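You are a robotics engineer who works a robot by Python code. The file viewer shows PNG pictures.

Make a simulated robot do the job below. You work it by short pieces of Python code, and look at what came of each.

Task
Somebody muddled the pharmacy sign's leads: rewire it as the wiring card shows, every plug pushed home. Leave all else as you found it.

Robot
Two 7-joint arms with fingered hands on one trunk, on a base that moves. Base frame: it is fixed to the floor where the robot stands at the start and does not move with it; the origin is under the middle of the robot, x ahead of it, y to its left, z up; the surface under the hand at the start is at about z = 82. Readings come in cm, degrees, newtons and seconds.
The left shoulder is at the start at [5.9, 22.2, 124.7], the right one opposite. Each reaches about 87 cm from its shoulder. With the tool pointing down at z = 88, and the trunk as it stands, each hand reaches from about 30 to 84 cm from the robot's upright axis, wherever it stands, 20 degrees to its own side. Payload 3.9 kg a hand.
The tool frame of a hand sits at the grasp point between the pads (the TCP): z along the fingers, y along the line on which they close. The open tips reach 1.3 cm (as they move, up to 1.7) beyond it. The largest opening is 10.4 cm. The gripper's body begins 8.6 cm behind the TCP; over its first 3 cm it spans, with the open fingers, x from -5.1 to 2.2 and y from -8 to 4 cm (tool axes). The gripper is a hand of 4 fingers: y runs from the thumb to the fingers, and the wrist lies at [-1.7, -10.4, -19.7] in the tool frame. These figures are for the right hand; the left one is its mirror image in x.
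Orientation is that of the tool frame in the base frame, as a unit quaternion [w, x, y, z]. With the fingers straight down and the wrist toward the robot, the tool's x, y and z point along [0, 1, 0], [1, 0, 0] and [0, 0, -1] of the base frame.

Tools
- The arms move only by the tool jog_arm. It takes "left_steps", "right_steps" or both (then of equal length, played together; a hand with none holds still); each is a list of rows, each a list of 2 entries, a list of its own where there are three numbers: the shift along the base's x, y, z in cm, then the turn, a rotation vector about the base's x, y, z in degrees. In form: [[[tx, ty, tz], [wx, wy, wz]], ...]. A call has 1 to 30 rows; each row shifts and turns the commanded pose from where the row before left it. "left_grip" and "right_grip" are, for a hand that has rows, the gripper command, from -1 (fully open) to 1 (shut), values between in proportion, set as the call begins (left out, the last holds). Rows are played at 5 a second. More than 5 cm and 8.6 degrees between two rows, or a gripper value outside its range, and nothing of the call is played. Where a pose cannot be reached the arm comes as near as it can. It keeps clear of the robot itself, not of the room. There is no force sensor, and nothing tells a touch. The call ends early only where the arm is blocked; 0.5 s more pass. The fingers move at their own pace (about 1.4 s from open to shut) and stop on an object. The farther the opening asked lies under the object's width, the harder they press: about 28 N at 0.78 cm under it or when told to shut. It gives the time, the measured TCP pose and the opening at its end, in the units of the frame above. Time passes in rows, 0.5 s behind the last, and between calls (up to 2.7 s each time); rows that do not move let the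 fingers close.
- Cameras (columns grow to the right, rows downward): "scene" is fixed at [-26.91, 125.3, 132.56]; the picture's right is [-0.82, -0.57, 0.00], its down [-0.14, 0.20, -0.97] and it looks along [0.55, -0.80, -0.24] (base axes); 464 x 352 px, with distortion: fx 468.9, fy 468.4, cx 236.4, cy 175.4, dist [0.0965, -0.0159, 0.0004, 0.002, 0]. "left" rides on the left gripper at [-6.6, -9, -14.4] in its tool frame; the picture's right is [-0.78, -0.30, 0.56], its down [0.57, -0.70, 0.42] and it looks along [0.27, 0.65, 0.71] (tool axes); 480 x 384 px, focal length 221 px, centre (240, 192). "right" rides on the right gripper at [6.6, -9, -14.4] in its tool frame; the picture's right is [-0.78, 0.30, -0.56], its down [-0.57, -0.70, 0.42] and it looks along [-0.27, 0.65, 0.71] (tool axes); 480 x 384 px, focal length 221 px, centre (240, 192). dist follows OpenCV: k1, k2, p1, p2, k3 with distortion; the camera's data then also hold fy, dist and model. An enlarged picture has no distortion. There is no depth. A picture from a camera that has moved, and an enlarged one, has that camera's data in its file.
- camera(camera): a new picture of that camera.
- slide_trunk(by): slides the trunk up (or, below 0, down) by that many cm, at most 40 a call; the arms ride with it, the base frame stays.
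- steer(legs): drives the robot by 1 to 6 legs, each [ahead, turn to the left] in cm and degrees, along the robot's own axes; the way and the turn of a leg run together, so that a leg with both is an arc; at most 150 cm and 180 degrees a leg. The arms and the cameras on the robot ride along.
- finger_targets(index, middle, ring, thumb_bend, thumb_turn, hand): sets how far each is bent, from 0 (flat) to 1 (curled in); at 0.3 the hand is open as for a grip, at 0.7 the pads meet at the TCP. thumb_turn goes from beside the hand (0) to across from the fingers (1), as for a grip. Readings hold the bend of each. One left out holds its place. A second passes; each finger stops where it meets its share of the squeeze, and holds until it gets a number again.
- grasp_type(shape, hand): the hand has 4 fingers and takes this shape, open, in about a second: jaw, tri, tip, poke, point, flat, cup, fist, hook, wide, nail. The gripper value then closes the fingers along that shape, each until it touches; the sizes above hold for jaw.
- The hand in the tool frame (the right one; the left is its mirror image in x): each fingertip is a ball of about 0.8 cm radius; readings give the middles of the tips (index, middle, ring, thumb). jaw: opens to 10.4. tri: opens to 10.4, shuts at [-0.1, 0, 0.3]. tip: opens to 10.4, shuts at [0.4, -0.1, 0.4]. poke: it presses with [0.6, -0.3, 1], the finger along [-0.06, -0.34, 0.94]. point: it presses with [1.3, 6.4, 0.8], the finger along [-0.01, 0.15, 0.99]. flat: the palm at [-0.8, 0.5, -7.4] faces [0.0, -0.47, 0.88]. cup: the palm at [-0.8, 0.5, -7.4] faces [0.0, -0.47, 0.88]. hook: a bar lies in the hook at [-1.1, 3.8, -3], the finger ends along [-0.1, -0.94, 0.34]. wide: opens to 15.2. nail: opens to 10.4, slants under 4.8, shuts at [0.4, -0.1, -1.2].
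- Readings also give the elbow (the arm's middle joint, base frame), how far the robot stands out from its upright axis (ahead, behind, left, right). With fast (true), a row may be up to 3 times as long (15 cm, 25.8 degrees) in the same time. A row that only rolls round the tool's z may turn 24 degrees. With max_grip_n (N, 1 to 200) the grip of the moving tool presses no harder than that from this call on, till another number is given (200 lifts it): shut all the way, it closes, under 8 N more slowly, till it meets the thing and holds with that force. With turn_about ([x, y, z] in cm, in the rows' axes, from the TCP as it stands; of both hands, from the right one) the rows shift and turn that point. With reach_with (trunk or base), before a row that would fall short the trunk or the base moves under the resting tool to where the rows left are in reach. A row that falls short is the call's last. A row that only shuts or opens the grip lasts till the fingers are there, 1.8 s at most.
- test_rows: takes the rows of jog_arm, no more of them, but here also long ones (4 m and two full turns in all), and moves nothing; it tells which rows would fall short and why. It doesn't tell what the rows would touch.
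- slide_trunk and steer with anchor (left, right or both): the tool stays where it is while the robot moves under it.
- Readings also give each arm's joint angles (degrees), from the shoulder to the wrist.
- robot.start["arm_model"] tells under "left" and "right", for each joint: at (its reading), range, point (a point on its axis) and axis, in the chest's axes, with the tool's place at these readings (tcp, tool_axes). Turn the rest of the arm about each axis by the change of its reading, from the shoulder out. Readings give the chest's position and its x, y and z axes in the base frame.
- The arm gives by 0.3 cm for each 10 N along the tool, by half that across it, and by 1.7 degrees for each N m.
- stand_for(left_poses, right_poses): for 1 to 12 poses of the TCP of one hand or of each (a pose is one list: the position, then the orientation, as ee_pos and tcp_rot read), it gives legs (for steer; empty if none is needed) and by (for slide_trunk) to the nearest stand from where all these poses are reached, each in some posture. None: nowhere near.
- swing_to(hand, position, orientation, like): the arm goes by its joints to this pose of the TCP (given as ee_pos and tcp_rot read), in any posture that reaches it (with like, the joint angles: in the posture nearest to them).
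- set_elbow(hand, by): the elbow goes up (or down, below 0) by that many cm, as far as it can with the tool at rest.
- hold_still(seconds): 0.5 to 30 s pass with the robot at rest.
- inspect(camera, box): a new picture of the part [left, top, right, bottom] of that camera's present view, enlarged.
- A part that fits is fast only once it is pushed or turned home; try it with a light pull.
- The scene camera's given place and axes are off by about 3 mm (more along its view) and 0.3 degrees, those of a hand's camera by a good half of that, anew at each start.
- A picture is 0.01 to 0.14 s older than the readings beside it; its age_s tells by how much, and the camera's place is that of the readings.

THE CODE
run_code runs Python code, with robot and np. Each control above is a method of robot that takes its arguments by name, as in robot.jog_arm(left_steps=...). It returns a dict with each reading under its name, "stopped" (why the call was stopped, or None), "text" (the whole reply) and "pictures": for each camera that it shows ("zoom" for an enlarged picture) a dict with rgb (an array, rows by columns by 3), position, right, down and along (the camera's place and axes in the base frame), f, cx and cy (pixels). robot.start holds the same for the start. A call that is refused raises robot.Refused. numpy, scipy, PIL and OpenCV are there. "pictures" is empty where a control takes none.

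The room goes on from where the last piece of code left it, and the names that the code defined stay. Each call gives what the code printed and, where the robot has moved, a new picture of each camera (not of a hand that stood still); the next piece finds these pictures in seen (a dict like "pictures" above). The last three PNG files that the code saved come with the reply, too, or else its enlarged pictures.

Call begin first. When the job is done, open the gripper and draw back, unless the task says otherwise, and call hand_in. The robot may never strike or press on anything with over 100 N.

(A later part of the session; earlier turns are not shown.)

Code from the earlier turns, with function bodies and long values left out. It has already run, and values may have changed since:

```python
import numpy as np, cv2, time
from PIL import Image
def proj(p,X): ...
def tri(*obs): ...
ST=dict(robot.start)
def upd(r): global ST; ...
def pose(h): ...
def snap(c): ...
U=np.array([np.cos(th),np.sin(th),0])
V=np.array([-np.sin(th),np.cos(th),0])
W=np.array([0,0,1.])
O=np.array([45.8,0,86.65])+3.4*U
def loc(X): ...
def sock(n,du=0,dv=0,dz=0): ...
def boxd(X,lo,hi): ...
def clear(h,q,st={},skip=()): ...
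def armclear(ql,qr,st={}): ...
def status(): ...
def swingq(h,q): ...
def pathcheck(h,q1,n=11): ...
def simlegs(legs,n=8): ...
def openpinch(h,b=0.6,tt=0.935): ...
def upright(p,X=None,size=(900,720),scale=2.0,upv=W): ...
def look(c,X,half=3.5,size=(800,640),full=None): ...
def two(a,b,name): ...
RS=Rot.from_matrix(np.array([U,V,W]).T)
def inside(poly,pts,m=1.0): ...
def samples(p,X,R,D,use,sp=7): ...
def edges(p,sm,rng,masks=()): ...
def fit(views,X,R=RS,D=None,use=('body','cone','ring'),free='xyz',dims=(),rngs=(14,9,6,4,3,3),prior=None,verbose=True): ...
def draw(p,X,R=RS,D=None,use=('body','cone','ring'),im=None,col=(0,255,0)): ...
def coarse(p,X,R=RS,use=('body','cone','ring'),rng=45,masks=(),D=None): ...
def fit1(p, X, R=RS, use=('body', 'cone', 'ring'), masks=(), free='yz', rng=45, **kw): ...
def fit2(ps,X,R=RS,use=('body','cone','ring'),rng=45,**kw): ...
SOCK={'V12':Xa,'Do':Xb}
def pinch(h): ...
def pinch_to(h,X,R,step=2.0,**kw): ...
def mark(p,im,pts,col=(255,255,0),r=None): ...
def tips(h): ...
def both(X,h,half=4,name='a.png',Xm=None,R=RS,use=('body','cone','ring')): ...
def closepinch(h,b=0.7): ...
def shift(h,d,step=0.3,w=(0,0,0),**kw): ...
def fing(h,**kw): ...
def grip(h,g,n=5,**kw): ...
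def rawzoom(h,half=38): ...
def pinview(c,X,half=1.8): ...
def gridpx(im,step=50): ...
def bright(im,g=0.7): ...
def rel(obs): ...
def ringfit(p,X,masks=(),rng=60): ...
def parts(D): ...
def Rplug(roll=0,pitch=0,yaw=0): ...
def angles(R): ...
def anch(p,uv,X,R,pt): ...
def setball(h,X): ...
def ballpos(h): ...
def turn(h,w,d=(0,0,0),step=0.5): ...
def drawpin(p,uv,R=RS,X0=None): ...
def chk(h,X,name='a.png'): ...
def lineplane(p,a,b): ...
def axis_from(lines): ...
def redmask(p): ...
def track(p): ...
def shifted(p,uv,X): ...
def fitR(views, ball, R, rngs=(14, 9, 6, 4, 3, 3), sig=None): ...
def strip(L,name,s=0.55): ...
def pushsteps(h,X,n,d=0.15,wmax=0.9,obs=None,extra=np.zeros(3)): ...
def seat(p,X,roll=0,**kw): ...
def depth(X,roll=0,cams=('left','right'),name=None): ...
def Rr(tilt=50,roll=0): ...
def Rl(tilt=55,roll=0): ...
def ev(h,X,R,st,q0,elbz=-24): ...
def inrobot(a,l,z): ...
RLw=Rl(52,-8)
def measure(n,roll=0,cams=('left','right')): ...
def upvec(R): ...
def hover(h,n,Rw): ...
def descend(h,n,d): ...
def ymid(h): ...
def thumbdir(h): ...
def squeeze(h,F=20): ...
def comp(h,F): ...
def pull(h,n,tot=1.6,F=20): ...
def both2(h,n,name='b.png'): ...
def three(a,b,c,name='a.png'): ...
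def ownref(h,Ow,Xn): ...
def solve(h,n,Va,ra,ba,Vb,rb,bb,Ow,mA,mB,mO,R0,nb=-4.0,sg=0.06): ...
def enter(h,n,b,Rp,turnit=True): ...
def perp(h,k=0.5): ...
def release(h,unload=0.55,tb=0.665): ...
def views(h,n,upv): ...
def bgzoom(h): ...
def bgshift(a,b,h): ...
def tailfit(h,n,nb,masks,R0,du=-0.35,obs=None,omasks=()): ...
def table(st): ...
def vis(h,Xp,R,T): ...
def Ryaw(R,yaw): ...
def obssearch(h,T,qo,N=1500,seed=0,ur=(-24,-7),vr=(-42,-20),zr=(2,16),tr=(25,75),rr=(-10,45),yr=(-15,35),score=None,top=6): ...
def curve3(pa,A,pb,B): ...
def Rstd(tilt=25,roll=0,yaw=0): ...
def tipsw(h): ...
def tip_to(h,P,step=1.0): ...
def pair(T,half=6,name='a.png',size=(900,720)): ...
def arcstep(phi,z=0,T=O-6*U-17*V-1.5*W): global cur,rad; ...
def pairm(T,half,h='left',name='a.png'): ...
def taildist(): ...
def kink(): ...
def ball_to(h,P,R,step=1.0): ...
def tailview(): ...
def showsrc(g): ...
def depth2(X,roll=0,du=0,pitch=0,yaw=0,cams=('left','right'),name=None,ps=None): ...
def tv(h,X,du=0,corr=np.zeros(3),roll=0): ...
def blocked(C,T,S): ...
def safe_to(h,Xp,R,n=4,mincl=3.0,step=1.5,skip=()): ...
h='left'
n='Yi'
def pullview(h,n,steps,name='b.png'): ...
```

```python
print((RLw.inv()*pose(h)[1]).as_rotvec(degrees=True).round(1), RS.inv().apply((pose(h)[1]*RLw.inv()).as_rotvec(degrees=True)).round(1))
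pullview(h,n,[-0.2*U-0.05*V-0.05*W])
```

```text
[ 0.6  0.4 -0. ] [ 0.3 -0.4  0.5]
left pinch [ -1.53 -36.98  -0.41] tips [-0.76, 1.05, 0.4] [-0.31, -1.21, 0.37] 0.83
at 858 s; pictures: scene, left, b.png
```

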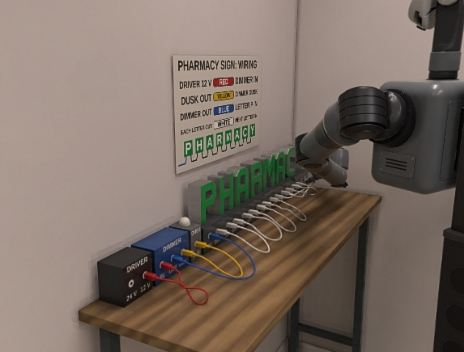

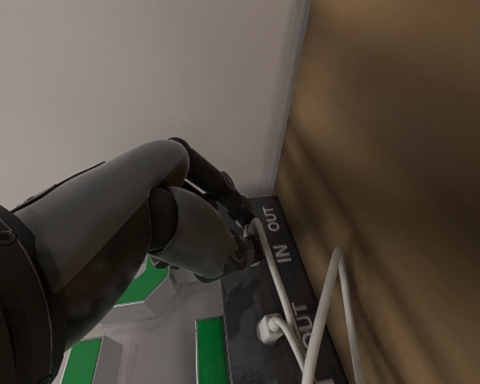

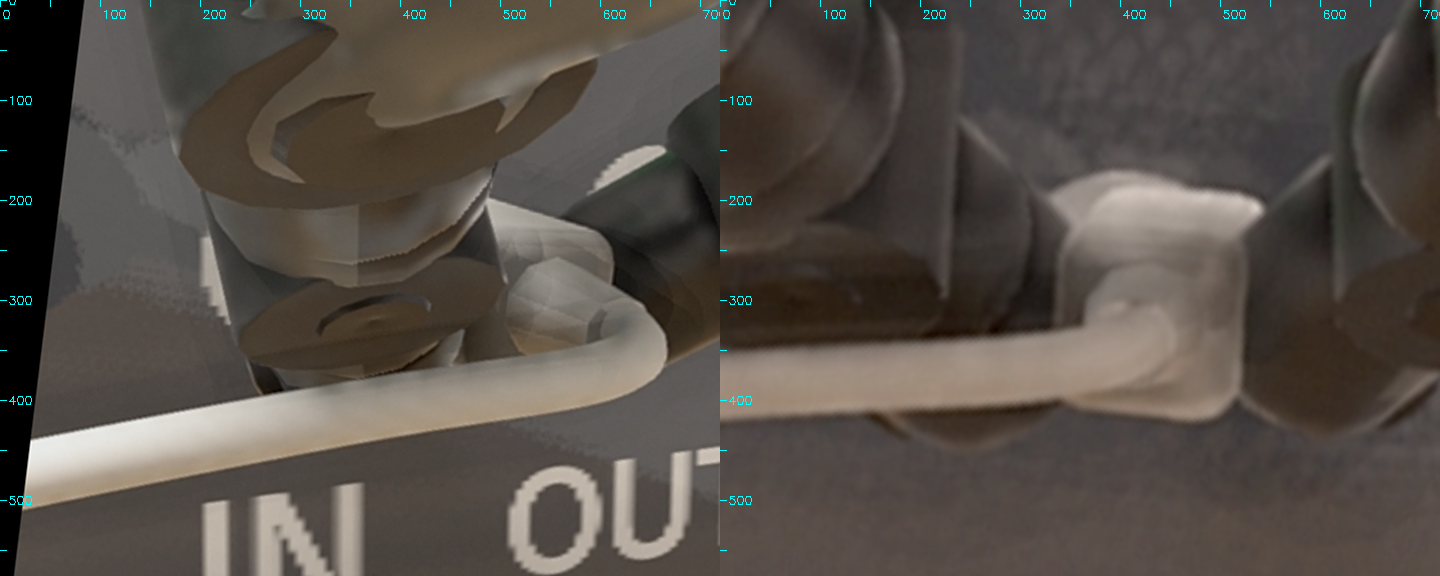

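```python
upd(robot.hold_still(seconds=0.5)); print(loc(pinch(h)),ST['left_fingertips'][0],ST['left_fingertips'][3])
shift(h,0.6*V-0.8*U,0.3)
setball(h,pinch(h)+2.35*U)
shift(h,1.0*V-2.0*U,0.5); status()
pair(O+RS.apply([-7,-30,-1]),11,size=(960,768));
```

```text
[ -2.35 -37.45  -0.27] [-0.76, 1.05, 0.4] [-0.42, -1.21, 0.3]
left pinch [ -3.19 -36.68  -0.24] tips [-0.76, 1.05, 0.4] [-0.42, -1.21, 0.3] 0.81
ball in tool [ 0.64 -0.61  2.23]
left pinch [ -5.08 -35.73  -0.25] tips [-0.76, 1.05, 0.4] [-0.42, -1.21, 0.3] 0.81
clear L (3.8, 'rail', 'curl') R (5.7, 'side', 'fore') arms (8.1, 'fore', 'curl')
at 861 s; pictures: scene, left, a.png
```

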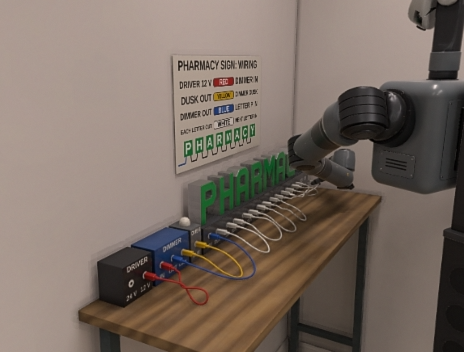

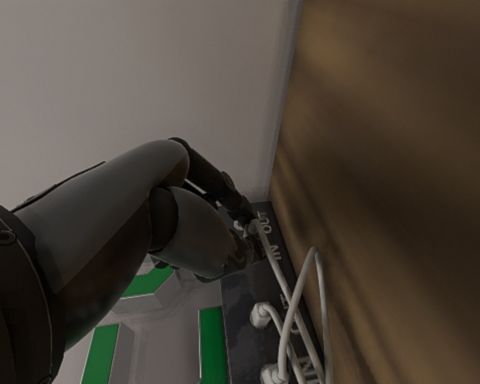

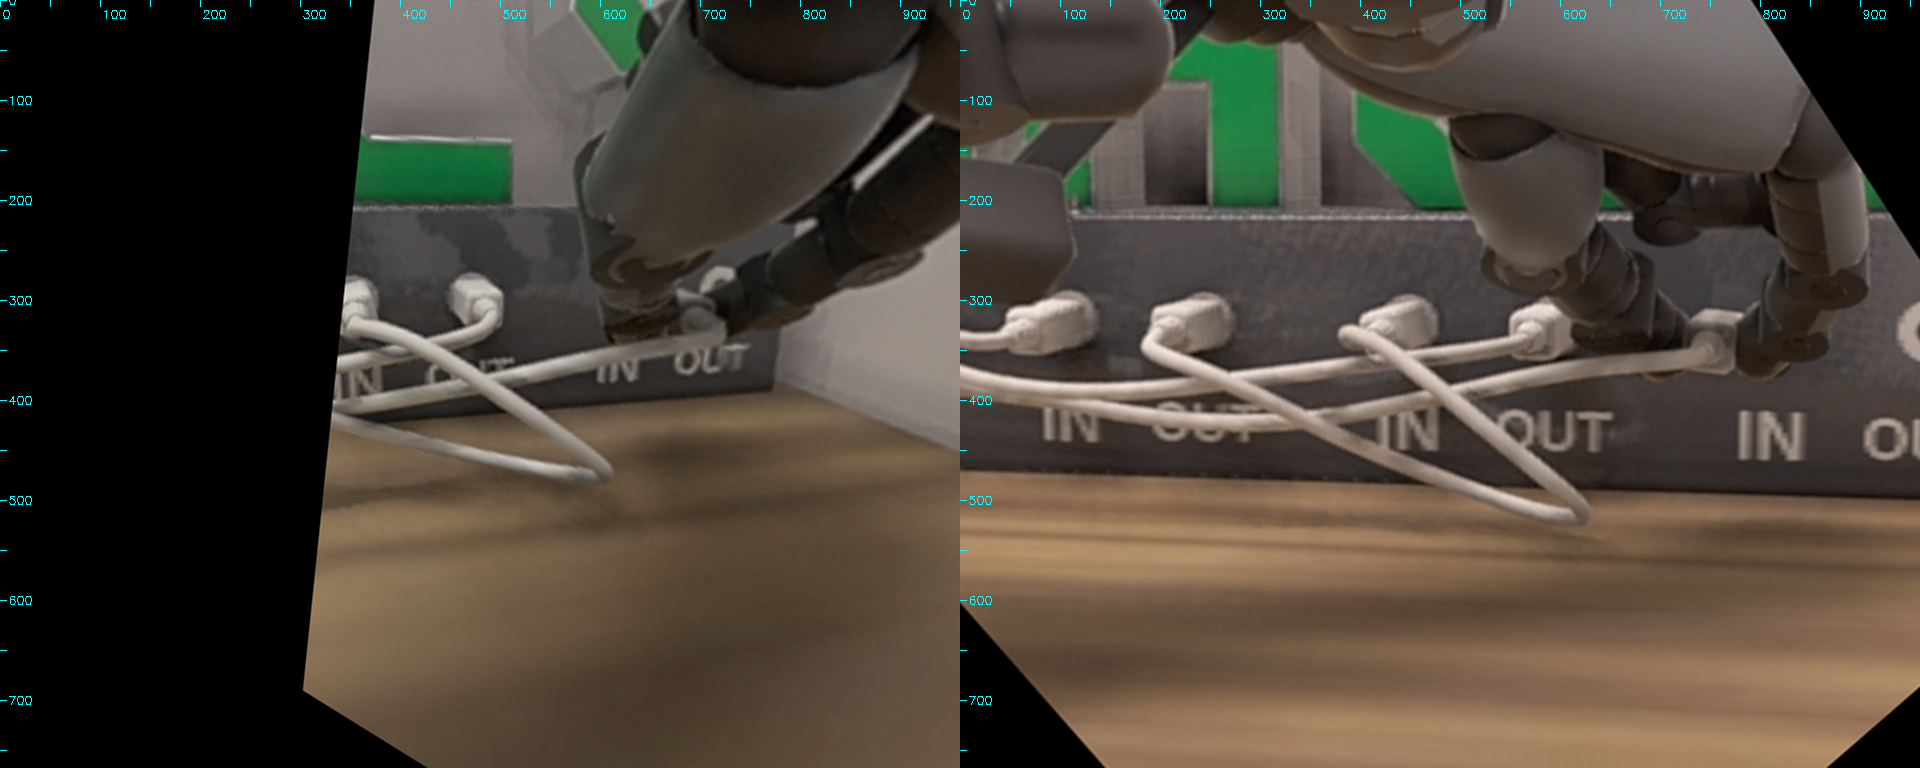

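```python
a,b=pair(O+RS.apply([-7,-30,-1]),11,size=(960,768))
T,res=tri((a,606,474),(b,623,516)); print('C tip',loc(T),res)
pinch_to(h,O+RS.apply([-9,-34.2,-1.0]),RLw,step=0.7); status()
pair(O+RS.apply([-9,-28,-1]),13,size=(960,768));
```

```text
C tip [ -6.74 -33.35  -3.87] [0.14 0.14]
clear L (3.1, 'table', 'tips') R (5.7, 'side', 'fore') arms (5.3, 'fore', 'curl')
at 862 s; pictures: scene, left, a.png
```

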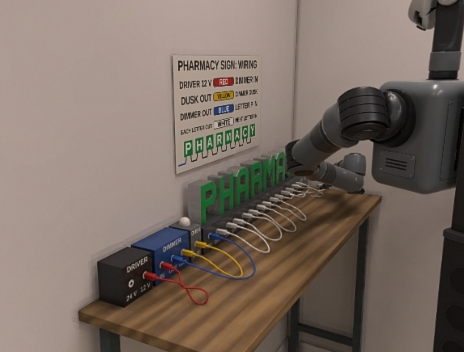

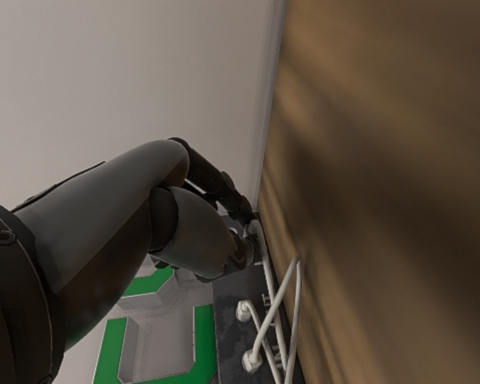

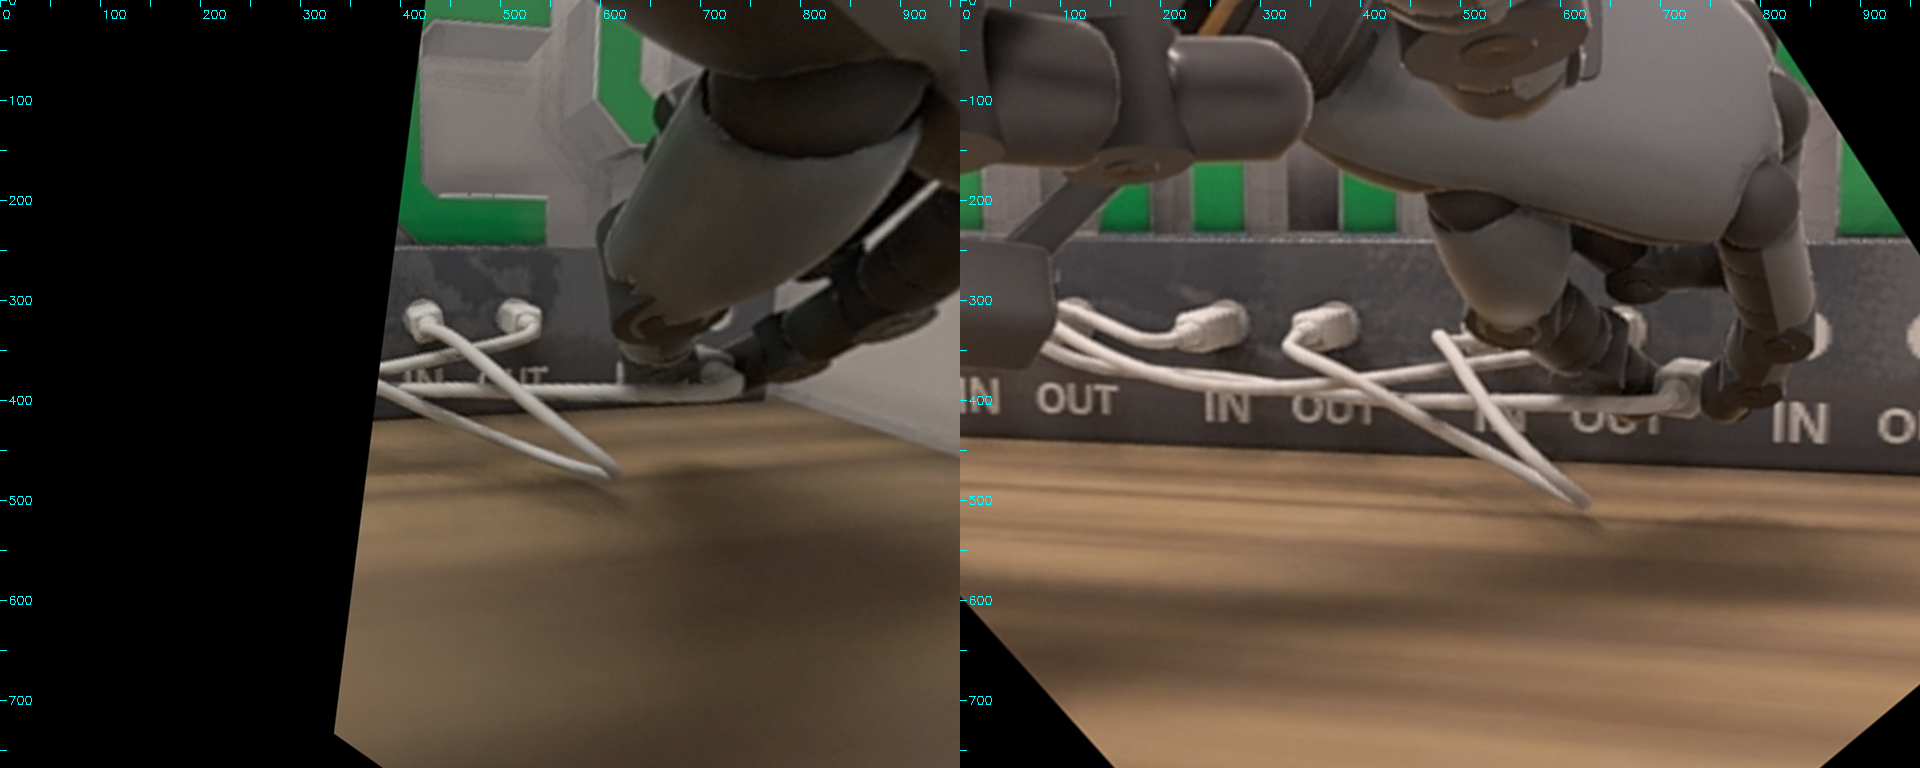

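```python
a,b=pair(O+RS.apply([-9,-28,-1]),13,size=(960,768),name='b.png')
print(loc(a['position']),loc(b['position']))
T,res=tri((a,617,473),(b,625,504)); print('C tip',loc(T),res)
s=look('scene',O+RS.apply([-8,-25,-2]),11,size=(1100,880))
Image.fromarray(gridpx(mark(s,bright(s['rgb'],0.75),[T,pinch(h)]))).save('a.png')
```

```text
[-24.3  -25.07   2.28] [-49.08 -38.57   4.29]
C tip [ -9.04 -32.05  -3.96] [0.14 0.14]
at 862 s; pictures: b.png, a.png
```

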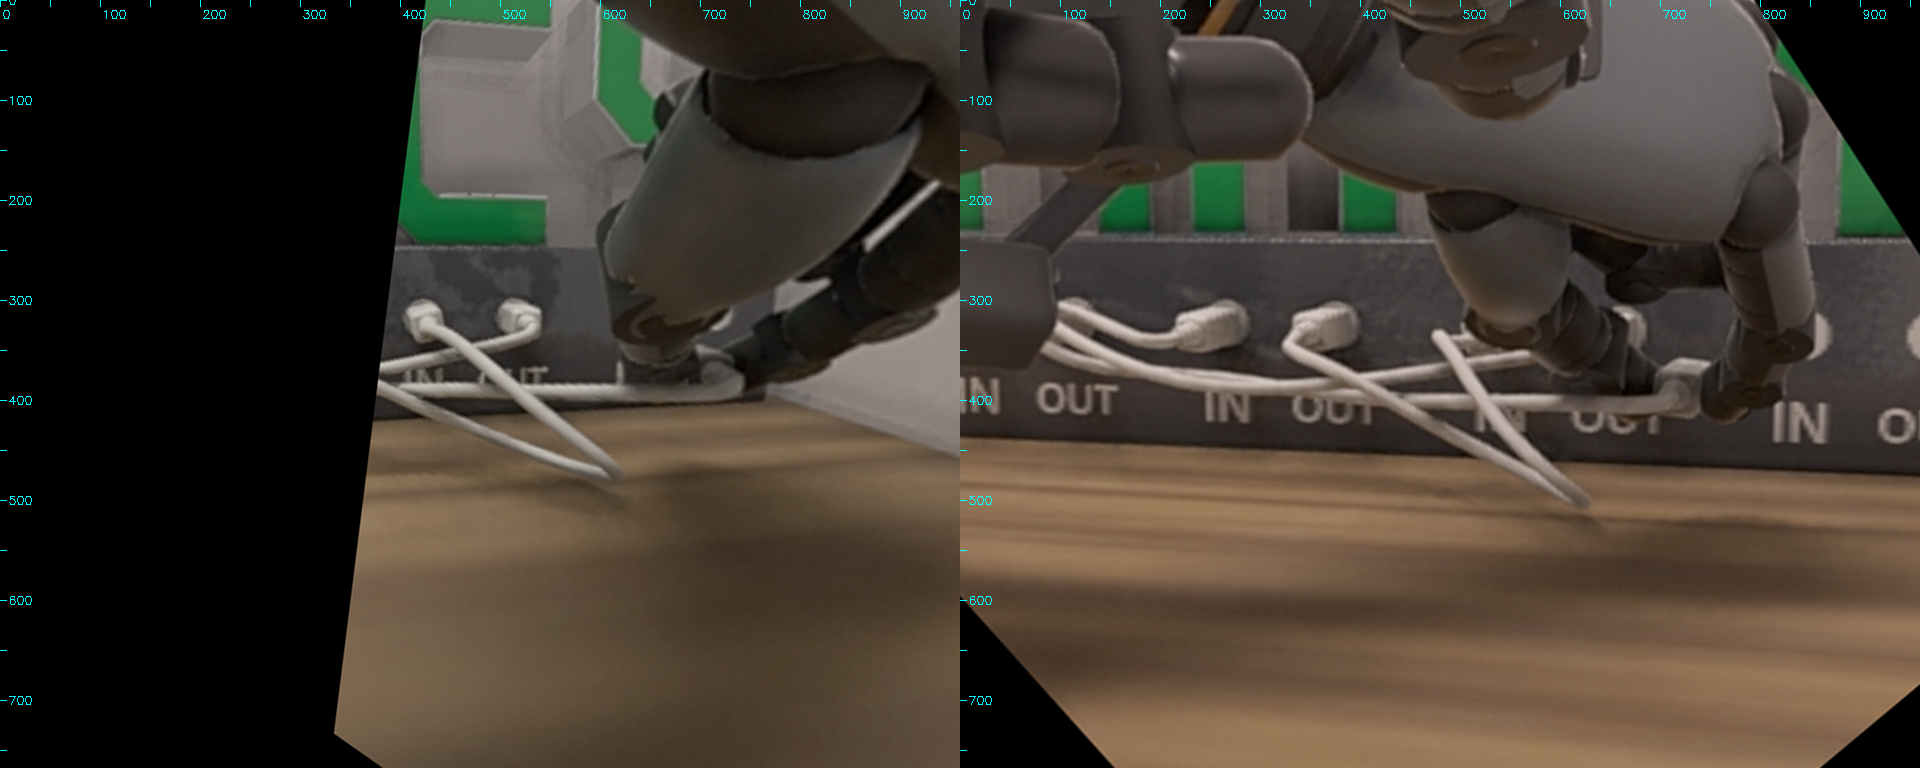

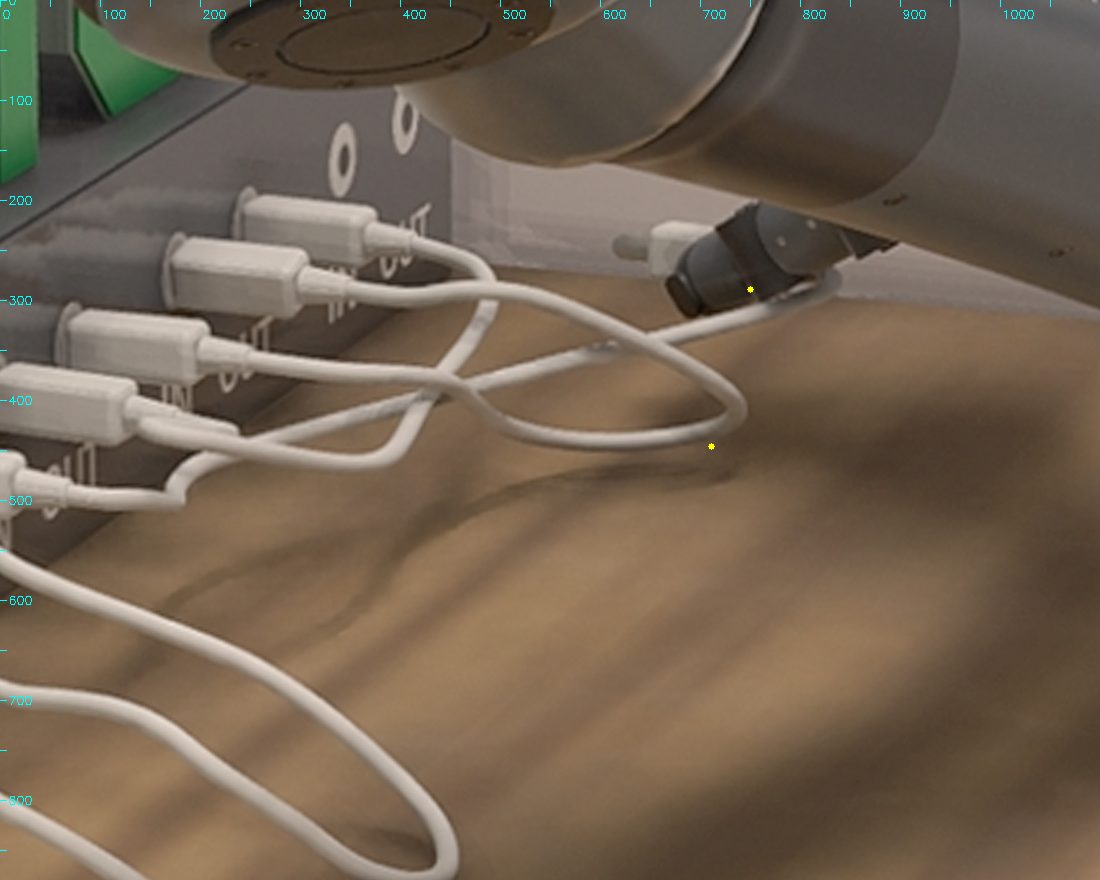

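```python
shift('right',-2*U-2.5*W,1); status()
def sv(T=(-9,-25,-2),half=11,size=(960,768)):
    s=look('scene',O+RS.apply(T),half,size=size); return gridpx(bright(s['rgb'],0.75))
def rv(T=(-9,-25,-2),half=13,size=(960,768),c='right'):
    s=look(c,O+RS.apply(T),half,size=size); return gridpx(bright(s['rgb'],0.75))
pinch_to(h,O+RS.apply([-12.5,-31.8,-1.5]),RLw,step=0.5); status()
two(sv(),rv(),'a.png')
```

```text
right pinch [-34.  -34.1   3.5] tips [0.96, 2.0, 0.48] [0.91, -1.56, 0.34] 1.97
clear L (3.1, 'table', 'tips') R (5.8, 'side', 'fore') arms (7.4, 'fore', 'curl')
clear L (2.7, 'table', 'tips') R (5.8, 'side', 'fore') arms (6.3, 'fore', 'curl')
at 866 s; pictures: scene, right, left, a.png
```

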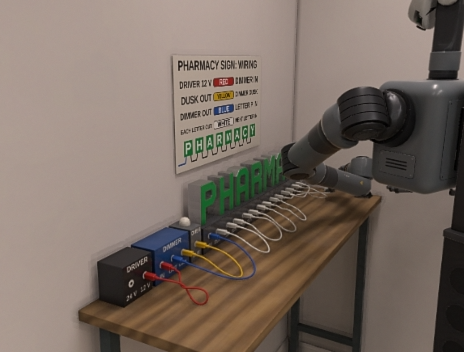

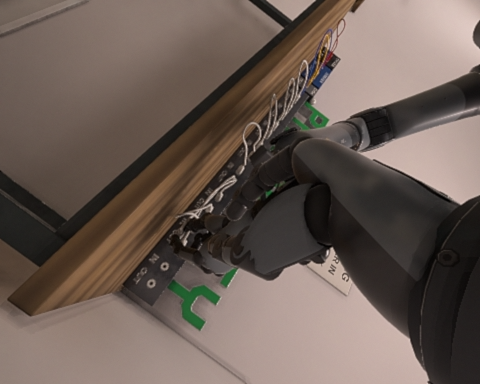

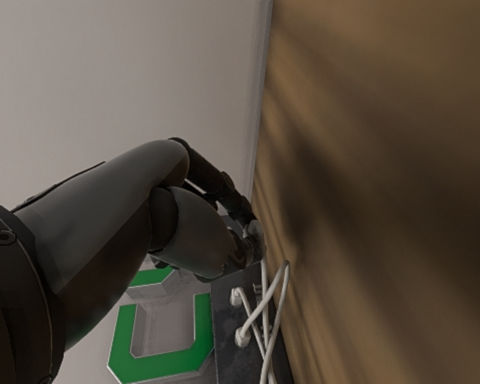

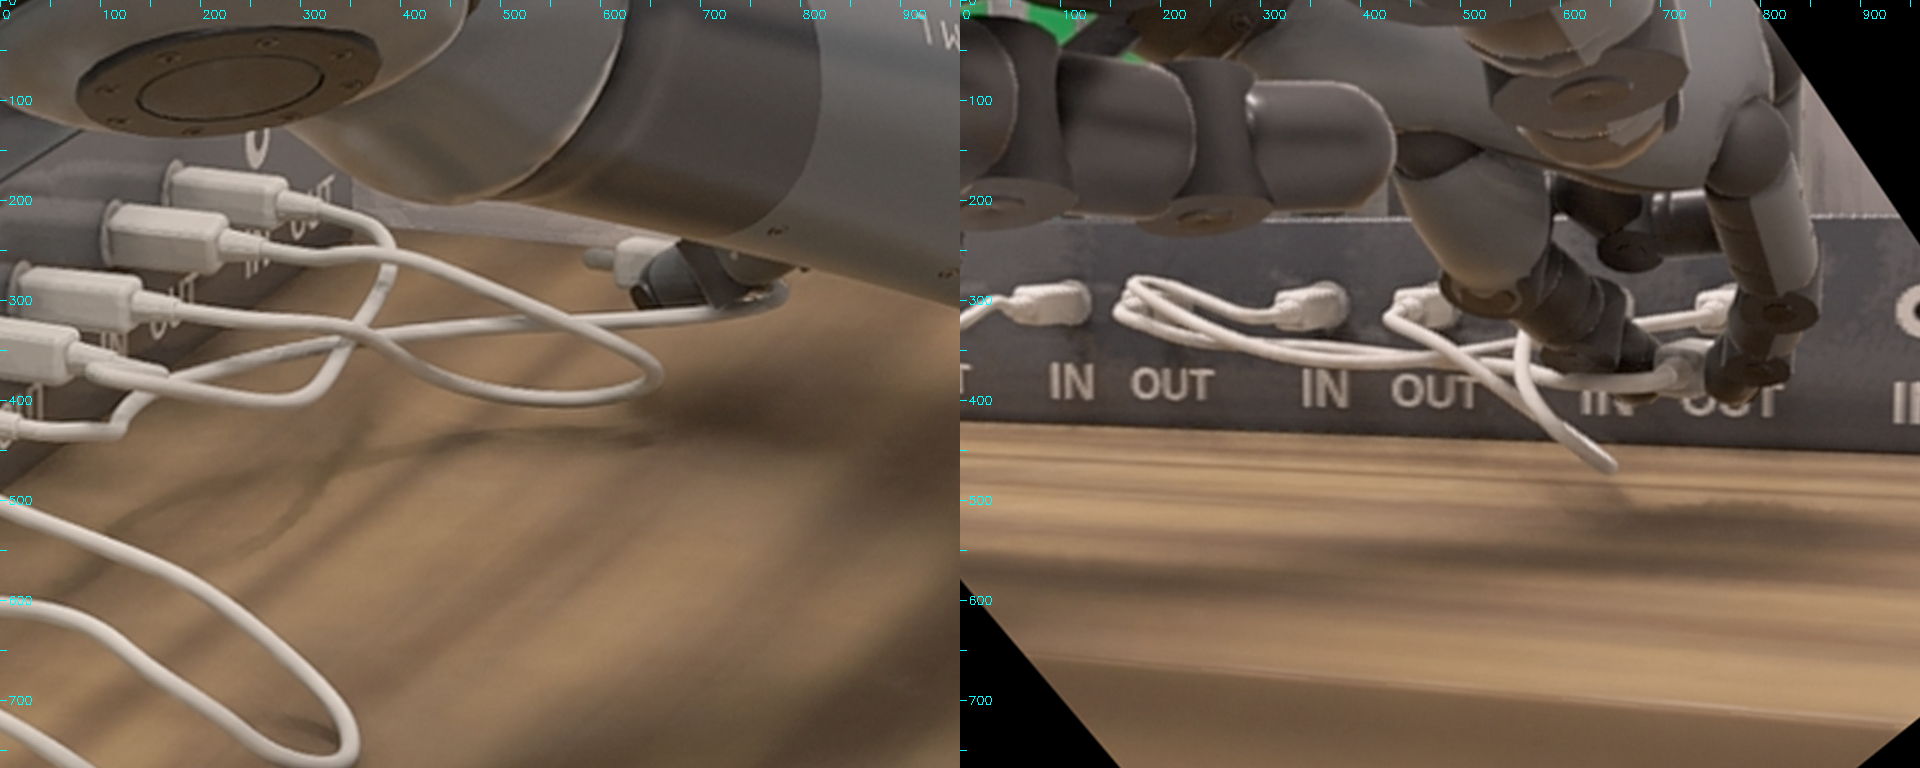

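```python
pinch_to(h,O+RS.apply([-15.3,-29.6,-1.9]),RLw,step=0.5); status()
i1=np.hstack([sv((-11,-24,-2)),rv((-11,-24,-2))])
pinch_to(h,O+RS.apply([-17.6,-27.2,-1.9]),RLw,step=0.5); status()
i2=np.hstack([sv((-11,-24,-2)),rv((-11,-24,-2))])
Image.fromarray(np.vstack([i1[100:600],i2[100:600]])).save('a.png')
```

```text
clear L (2.4, 'table', 'tips') R (5.8, 'side', 'fore') arms (6.1, 'wrist', 'curl')
clear L (2.3, 'table', 'tips') R (5.8, 'side', 'fore') arms (6.1, 'wrist', 'curl')
at 873 s; pictures: scene, left, a.png
```

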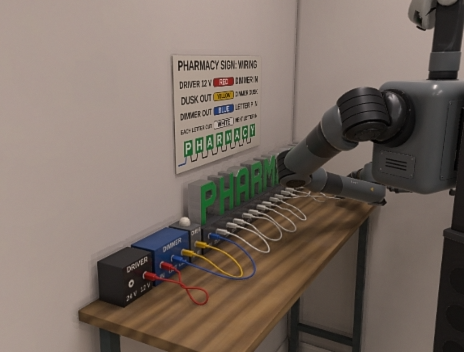

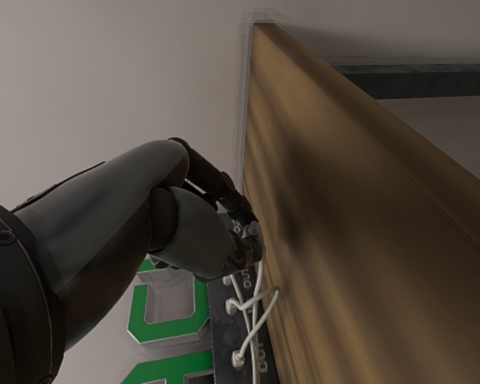

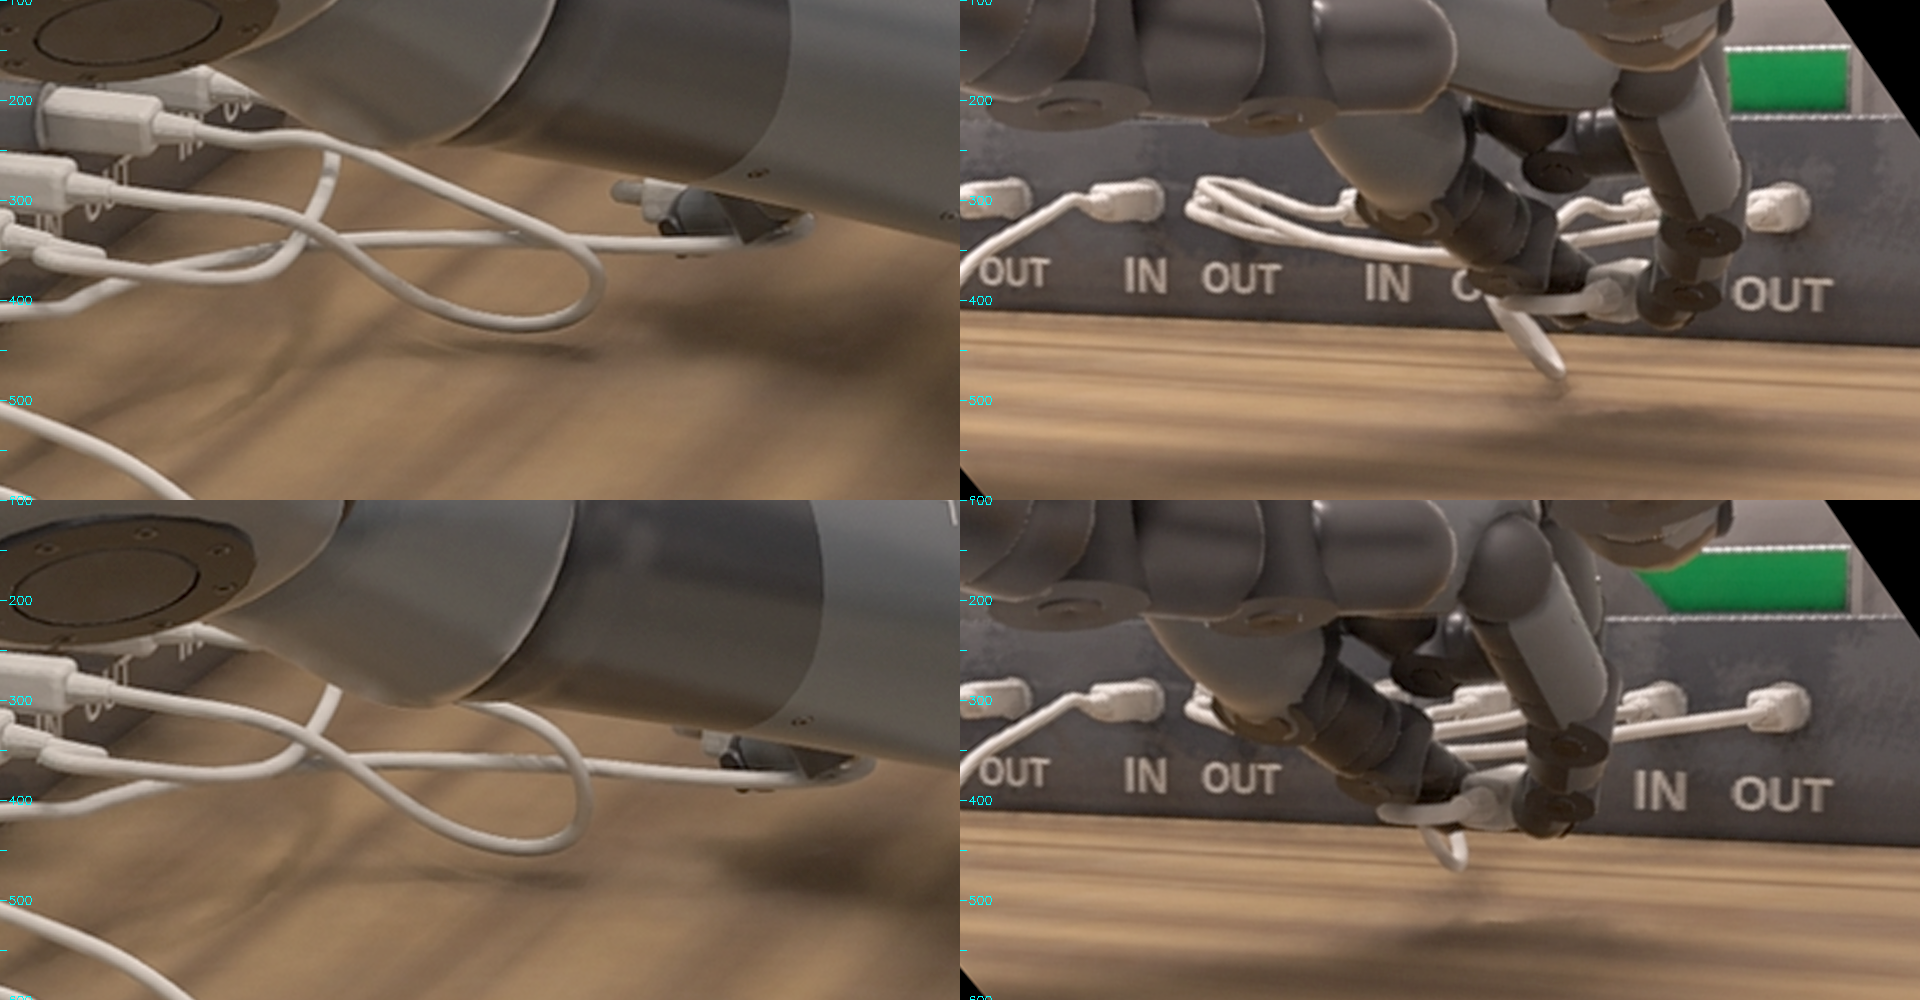

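```python
ims=[]
for P in ([-19.0,-23.0,-2.2],[-19.8,-18.0,-2.2]):
    pinch_to(h,O+RS.apply(P),RLw,step=0.6); status()
    ims.append(np.hstack([sv((-11,-20,-2)),rv((-10,-20,-2),c='left',half=14)]))
Image.fromarray(np.vstack([i[100:650] for i in ims])).save('a.png'); print(ST['left_joint angles'])
```

```text
clear L (1.7, 'table', 'tips') R (5.8, 'side', 'fore') arms (7.6, 'knuck', 'curl')
clear L (1.9, 'table', 'tips') R (5.8, 'side', 'fore') arms (9.7, 'knuck', 'curl')
[51.7, 23.2, -99.3, 108.2, -22.7, -80.1, 44.9]
at 881 s; pictures: scene, left, a.png
```

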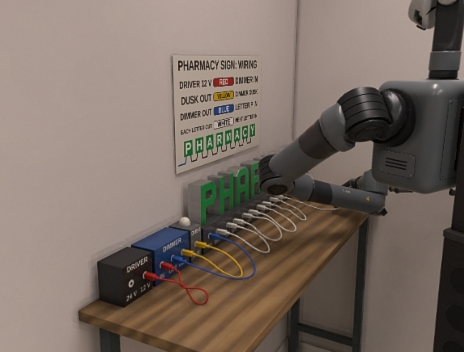

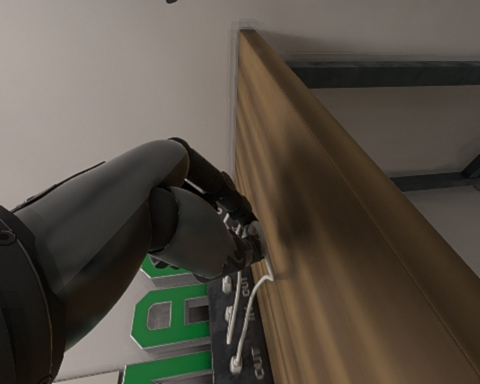

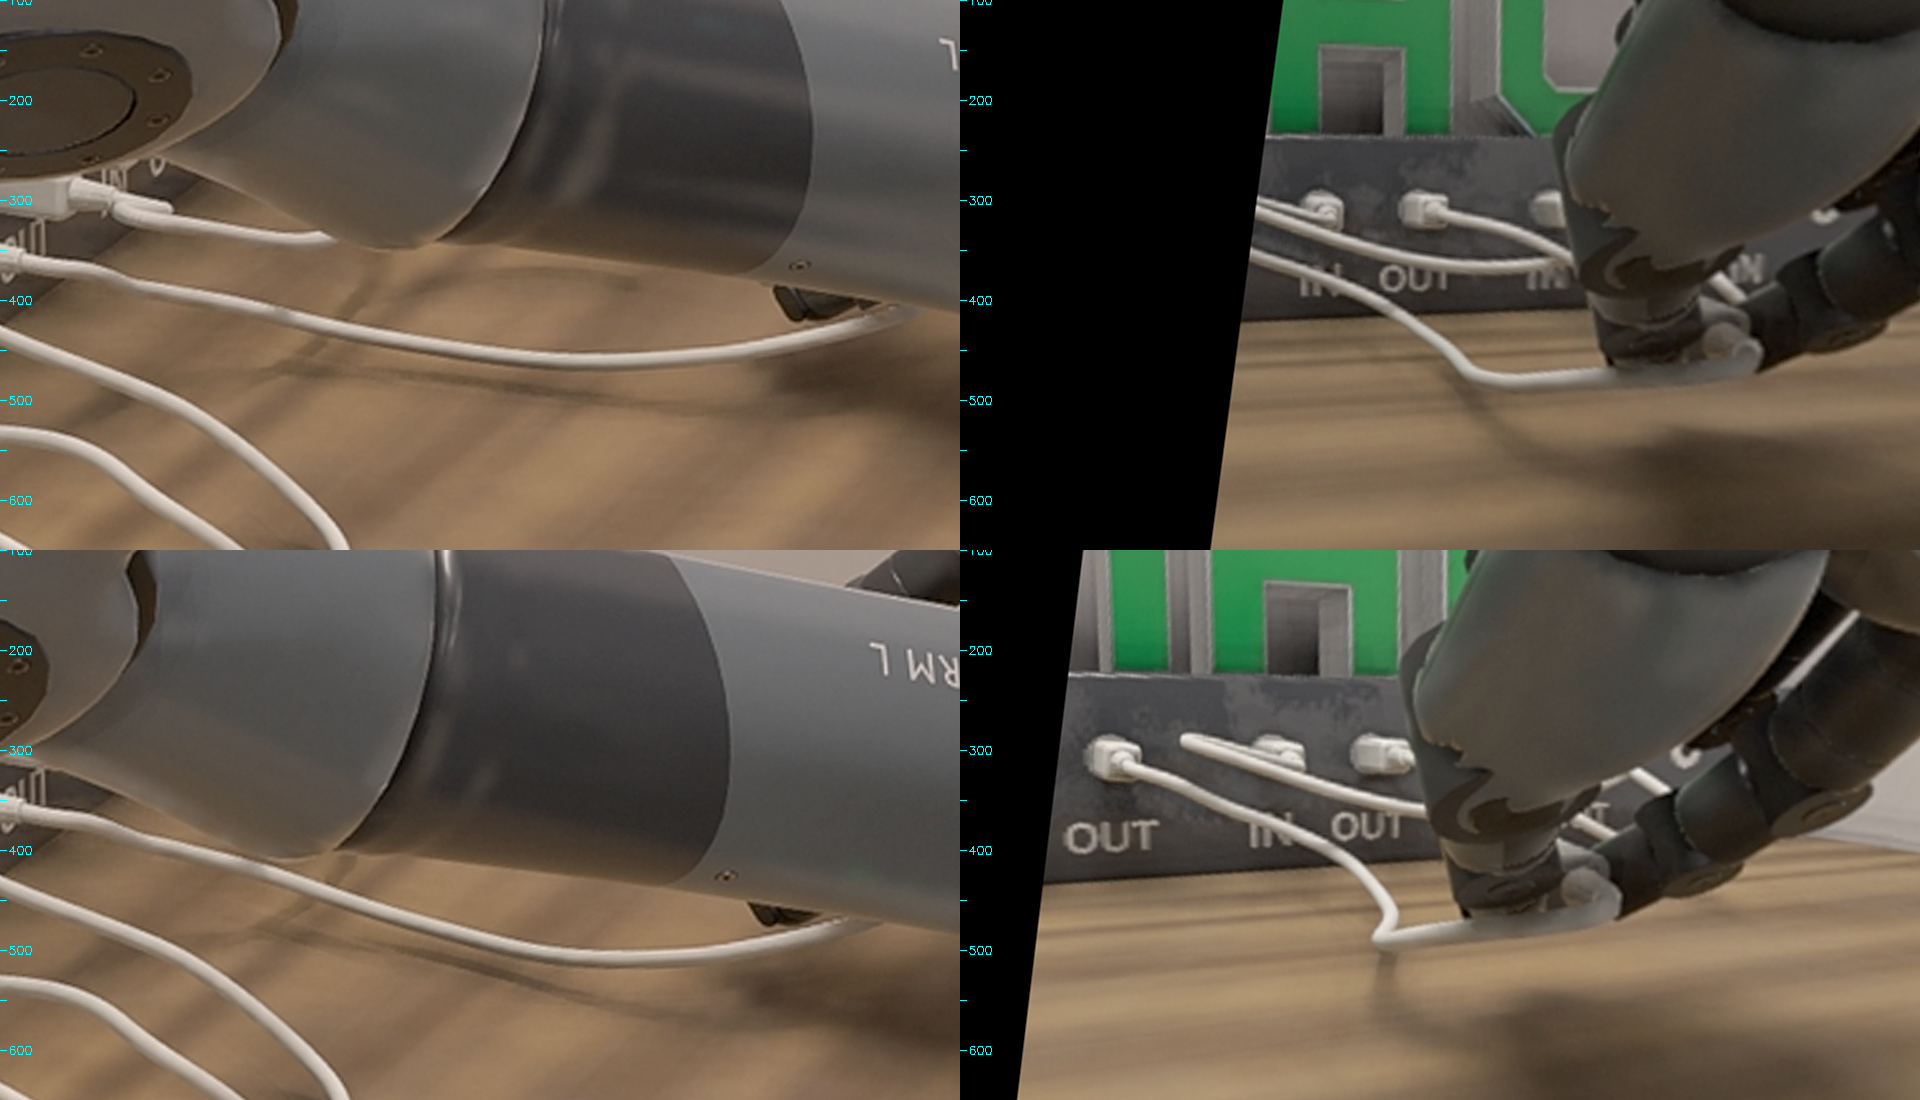

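```python
pinch_to(h,O+RS.apply([-18,-13,2]),RLw,step=1.0); status()
pinch_to(h,O+RS.apply([-13,-4,5]),RLw,step=1.0); status()
pinch_to(h,O+RS.apply([-8,1,6]),RLw,step=1.0); status()
safe_to('right',O+RS.apply([-20,-31,8]),Rr(58,25),4)
safe_to('right',O+RS.apply([-9,-31,7]),Rr(52,18),3)
pair(O+RS.apply([-6,-18,-1]),14,size=(960,768));
```

```text
clear L (6.0, 'table', 'tips') R (5.8, 'side', 'fore') arms (14.4, 'knuck', 'curl')
clear L (9.1, 'letters', 'upper') R (5.8, 'side', 'fore') arms (24.8, 'knuck', 'curl')
clear L (7.1, 'rail', 'tips') R (5.8, 'side', 'fore') arms (32.2, 'knuck', 'curl')
1 [-30.4  -33.33   4.61] (6.3, 'side', 'fore') (29.2, 'knuck', 'curl') [-36.0, 24.0, 21.0, 139.0, 92.0, -64.0, -151.0] [-78. -15.  11.] None
2 [-26.98 -32.39   5.71] (7.3, 'side', 'fore') (26.3, 'knuck', 'curl') [-29.0, 30.0, 14.0, 141.0, 81.0, -64.0, -138.0] [-76. -19.  11.] None
3 [-23.46 -31.82   6.73] (7.9, 'side', 'fore') (24.0, 'knuck', 'curl') [-20.0, 36.0, 8.0, 140.0, 72.0, -67.0, -126.0] [-73. -24.  11.] None
4 [-19.84 -30.97   8.2 ] (8.9, 'side', 'fore') (21.5, 'knuck', 'knuck') [-8.0, 40.0, 1.0, 138.0, 67.0, -72.0, -117.0] [-68. -28.  11.] None
1 [-16.43 -31.04   7.85] (8.3, 'side', 'fore') (20.3, 'knuck', 'knuck') [0.0, 40.0, -4.0, 131.0, 67.0, -73.0, -113.0] [-64. -30.  11.] None
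2 [-12.48 -30.95   7.33] (7.9, 'side', 'fore') (19.2, 'knuck', 'knuck') [9.0, 38.0, -8.0, 124.0, 66.0, -73.0, -110.0] [-60. -31.  11.] None
3 [ -9.06 -30.89   7.14] (7.4, 'side', 'fore') (19.1, 'knuck', 'knuck') [16.0, 37.0, -11.0, 116.0, 67.0, -74.0, -108.0] [-56. -31.  12.] None
at 896 s; pictures: scene, right, left, a.png
```

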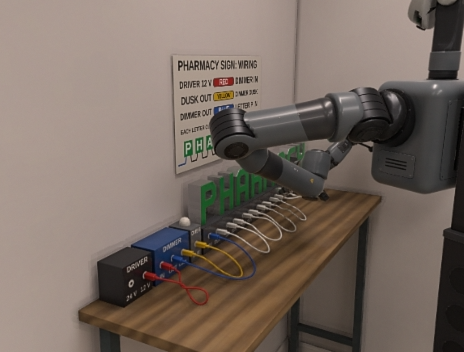

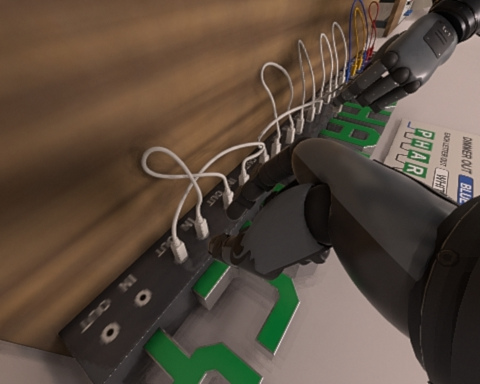

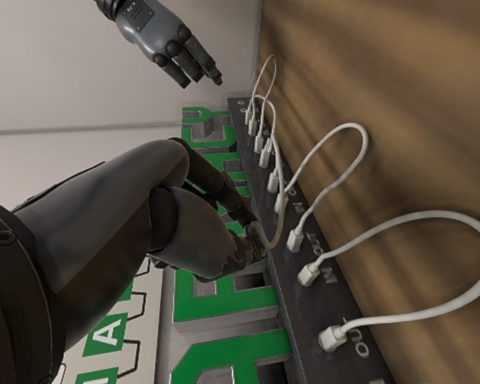

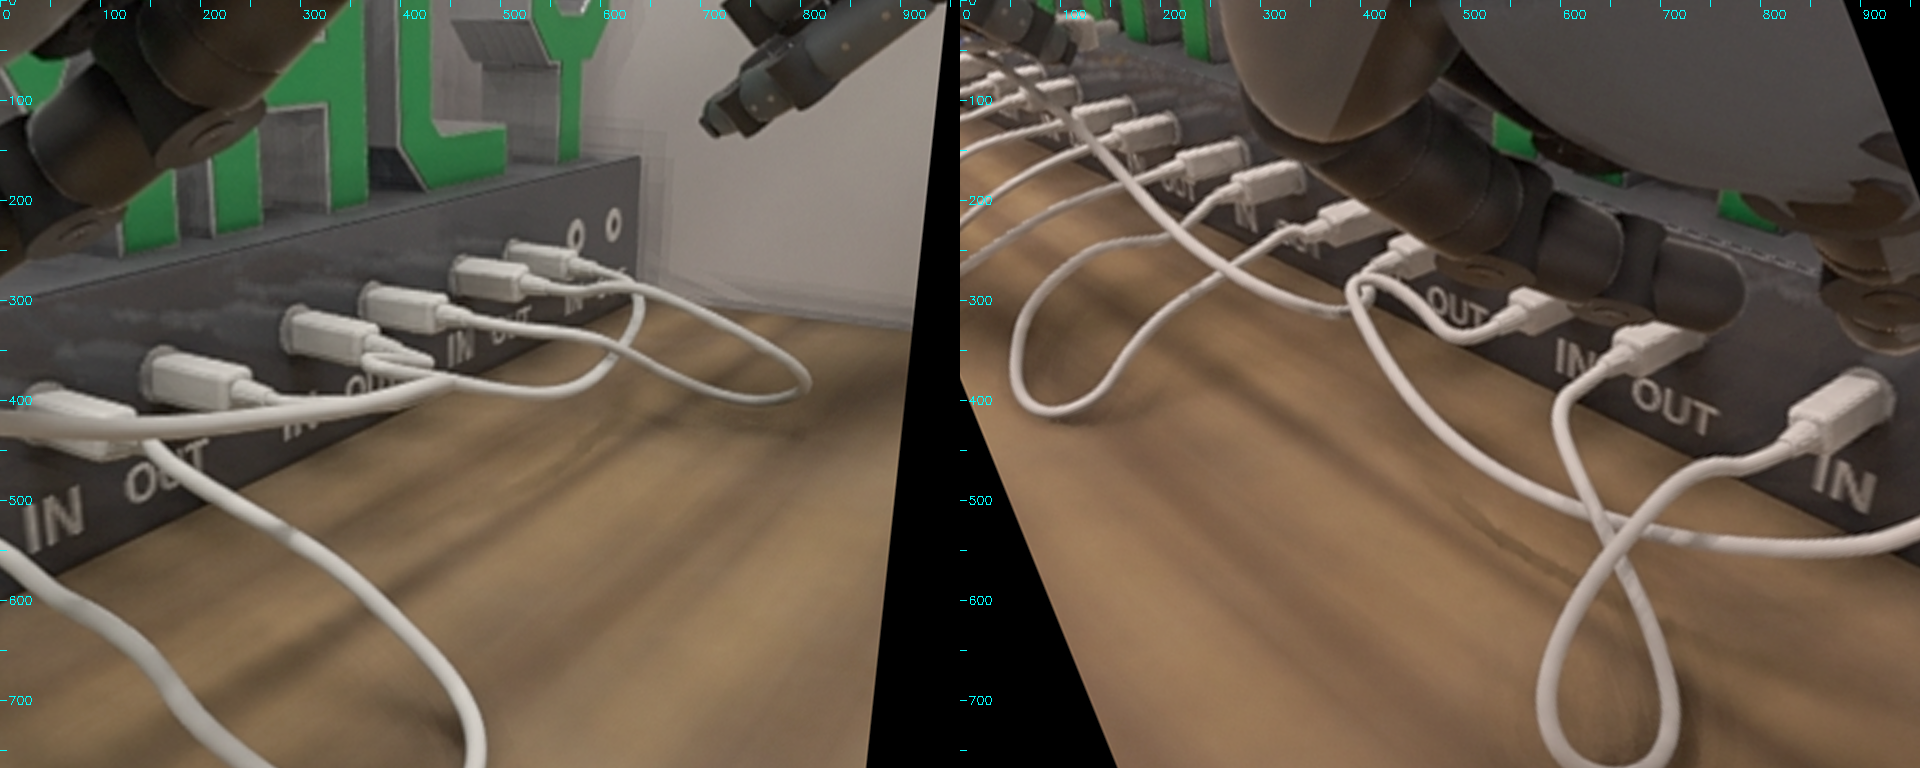

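```python
shift('right',1.5*U+1*V+1*W,1); status()
SOCK['Bi']=sock('Bi',0.55,0.08,-0.22)
ims=measure('Bi'); ims2=depth2(SOCK['Bi'],name='Bi',yaw=-3)
Image.fromarray(np.vstack([np.hstack(ims),np.hstack(ims2)])).save('a.png')
obs=[];ims=[]
for c in ('left','right'):
    p=look(c,SOCK['Yi'],2.5,size=(720,576)); Y=fit1(p,SOCK['Yi'],use=('ring',),verbose=False,rng=60)[0]; obs.append((p,*proj(p,Y))); ims.append(draw(p,Y,use=('ring',)))
Y,res=tri(*obs); print('Yi ring-based',loc(Y),res); two(*ims,'b.png')
```

```text
right pinch [ -7.57 -30.1    8.03] tips [0.96, 2.0, 0.48] [0.91, -1.56, 0.34] 1.97
clear L (7.1, 'rail', 'tips') R (7.3, 'rail', 'tips') arms (18.2, 'knuck', 'knuck')
Bi [  0.44 -17.7   -0.26] [0.01 0.01]
res [0.006, 0.006]
res [0.006, 0.006]
res [0.007, 0.007]
Bi middle [-1.59  0.03 -0.06] front [-0.25  0.01 -0.01] tail [-3.94  0.08 -0.15]
Yi ring-based [  0.58 -37.32  -0.21] [0.04 0.04]
at 897 s; pictures: scene, right, a.png, b.png
```

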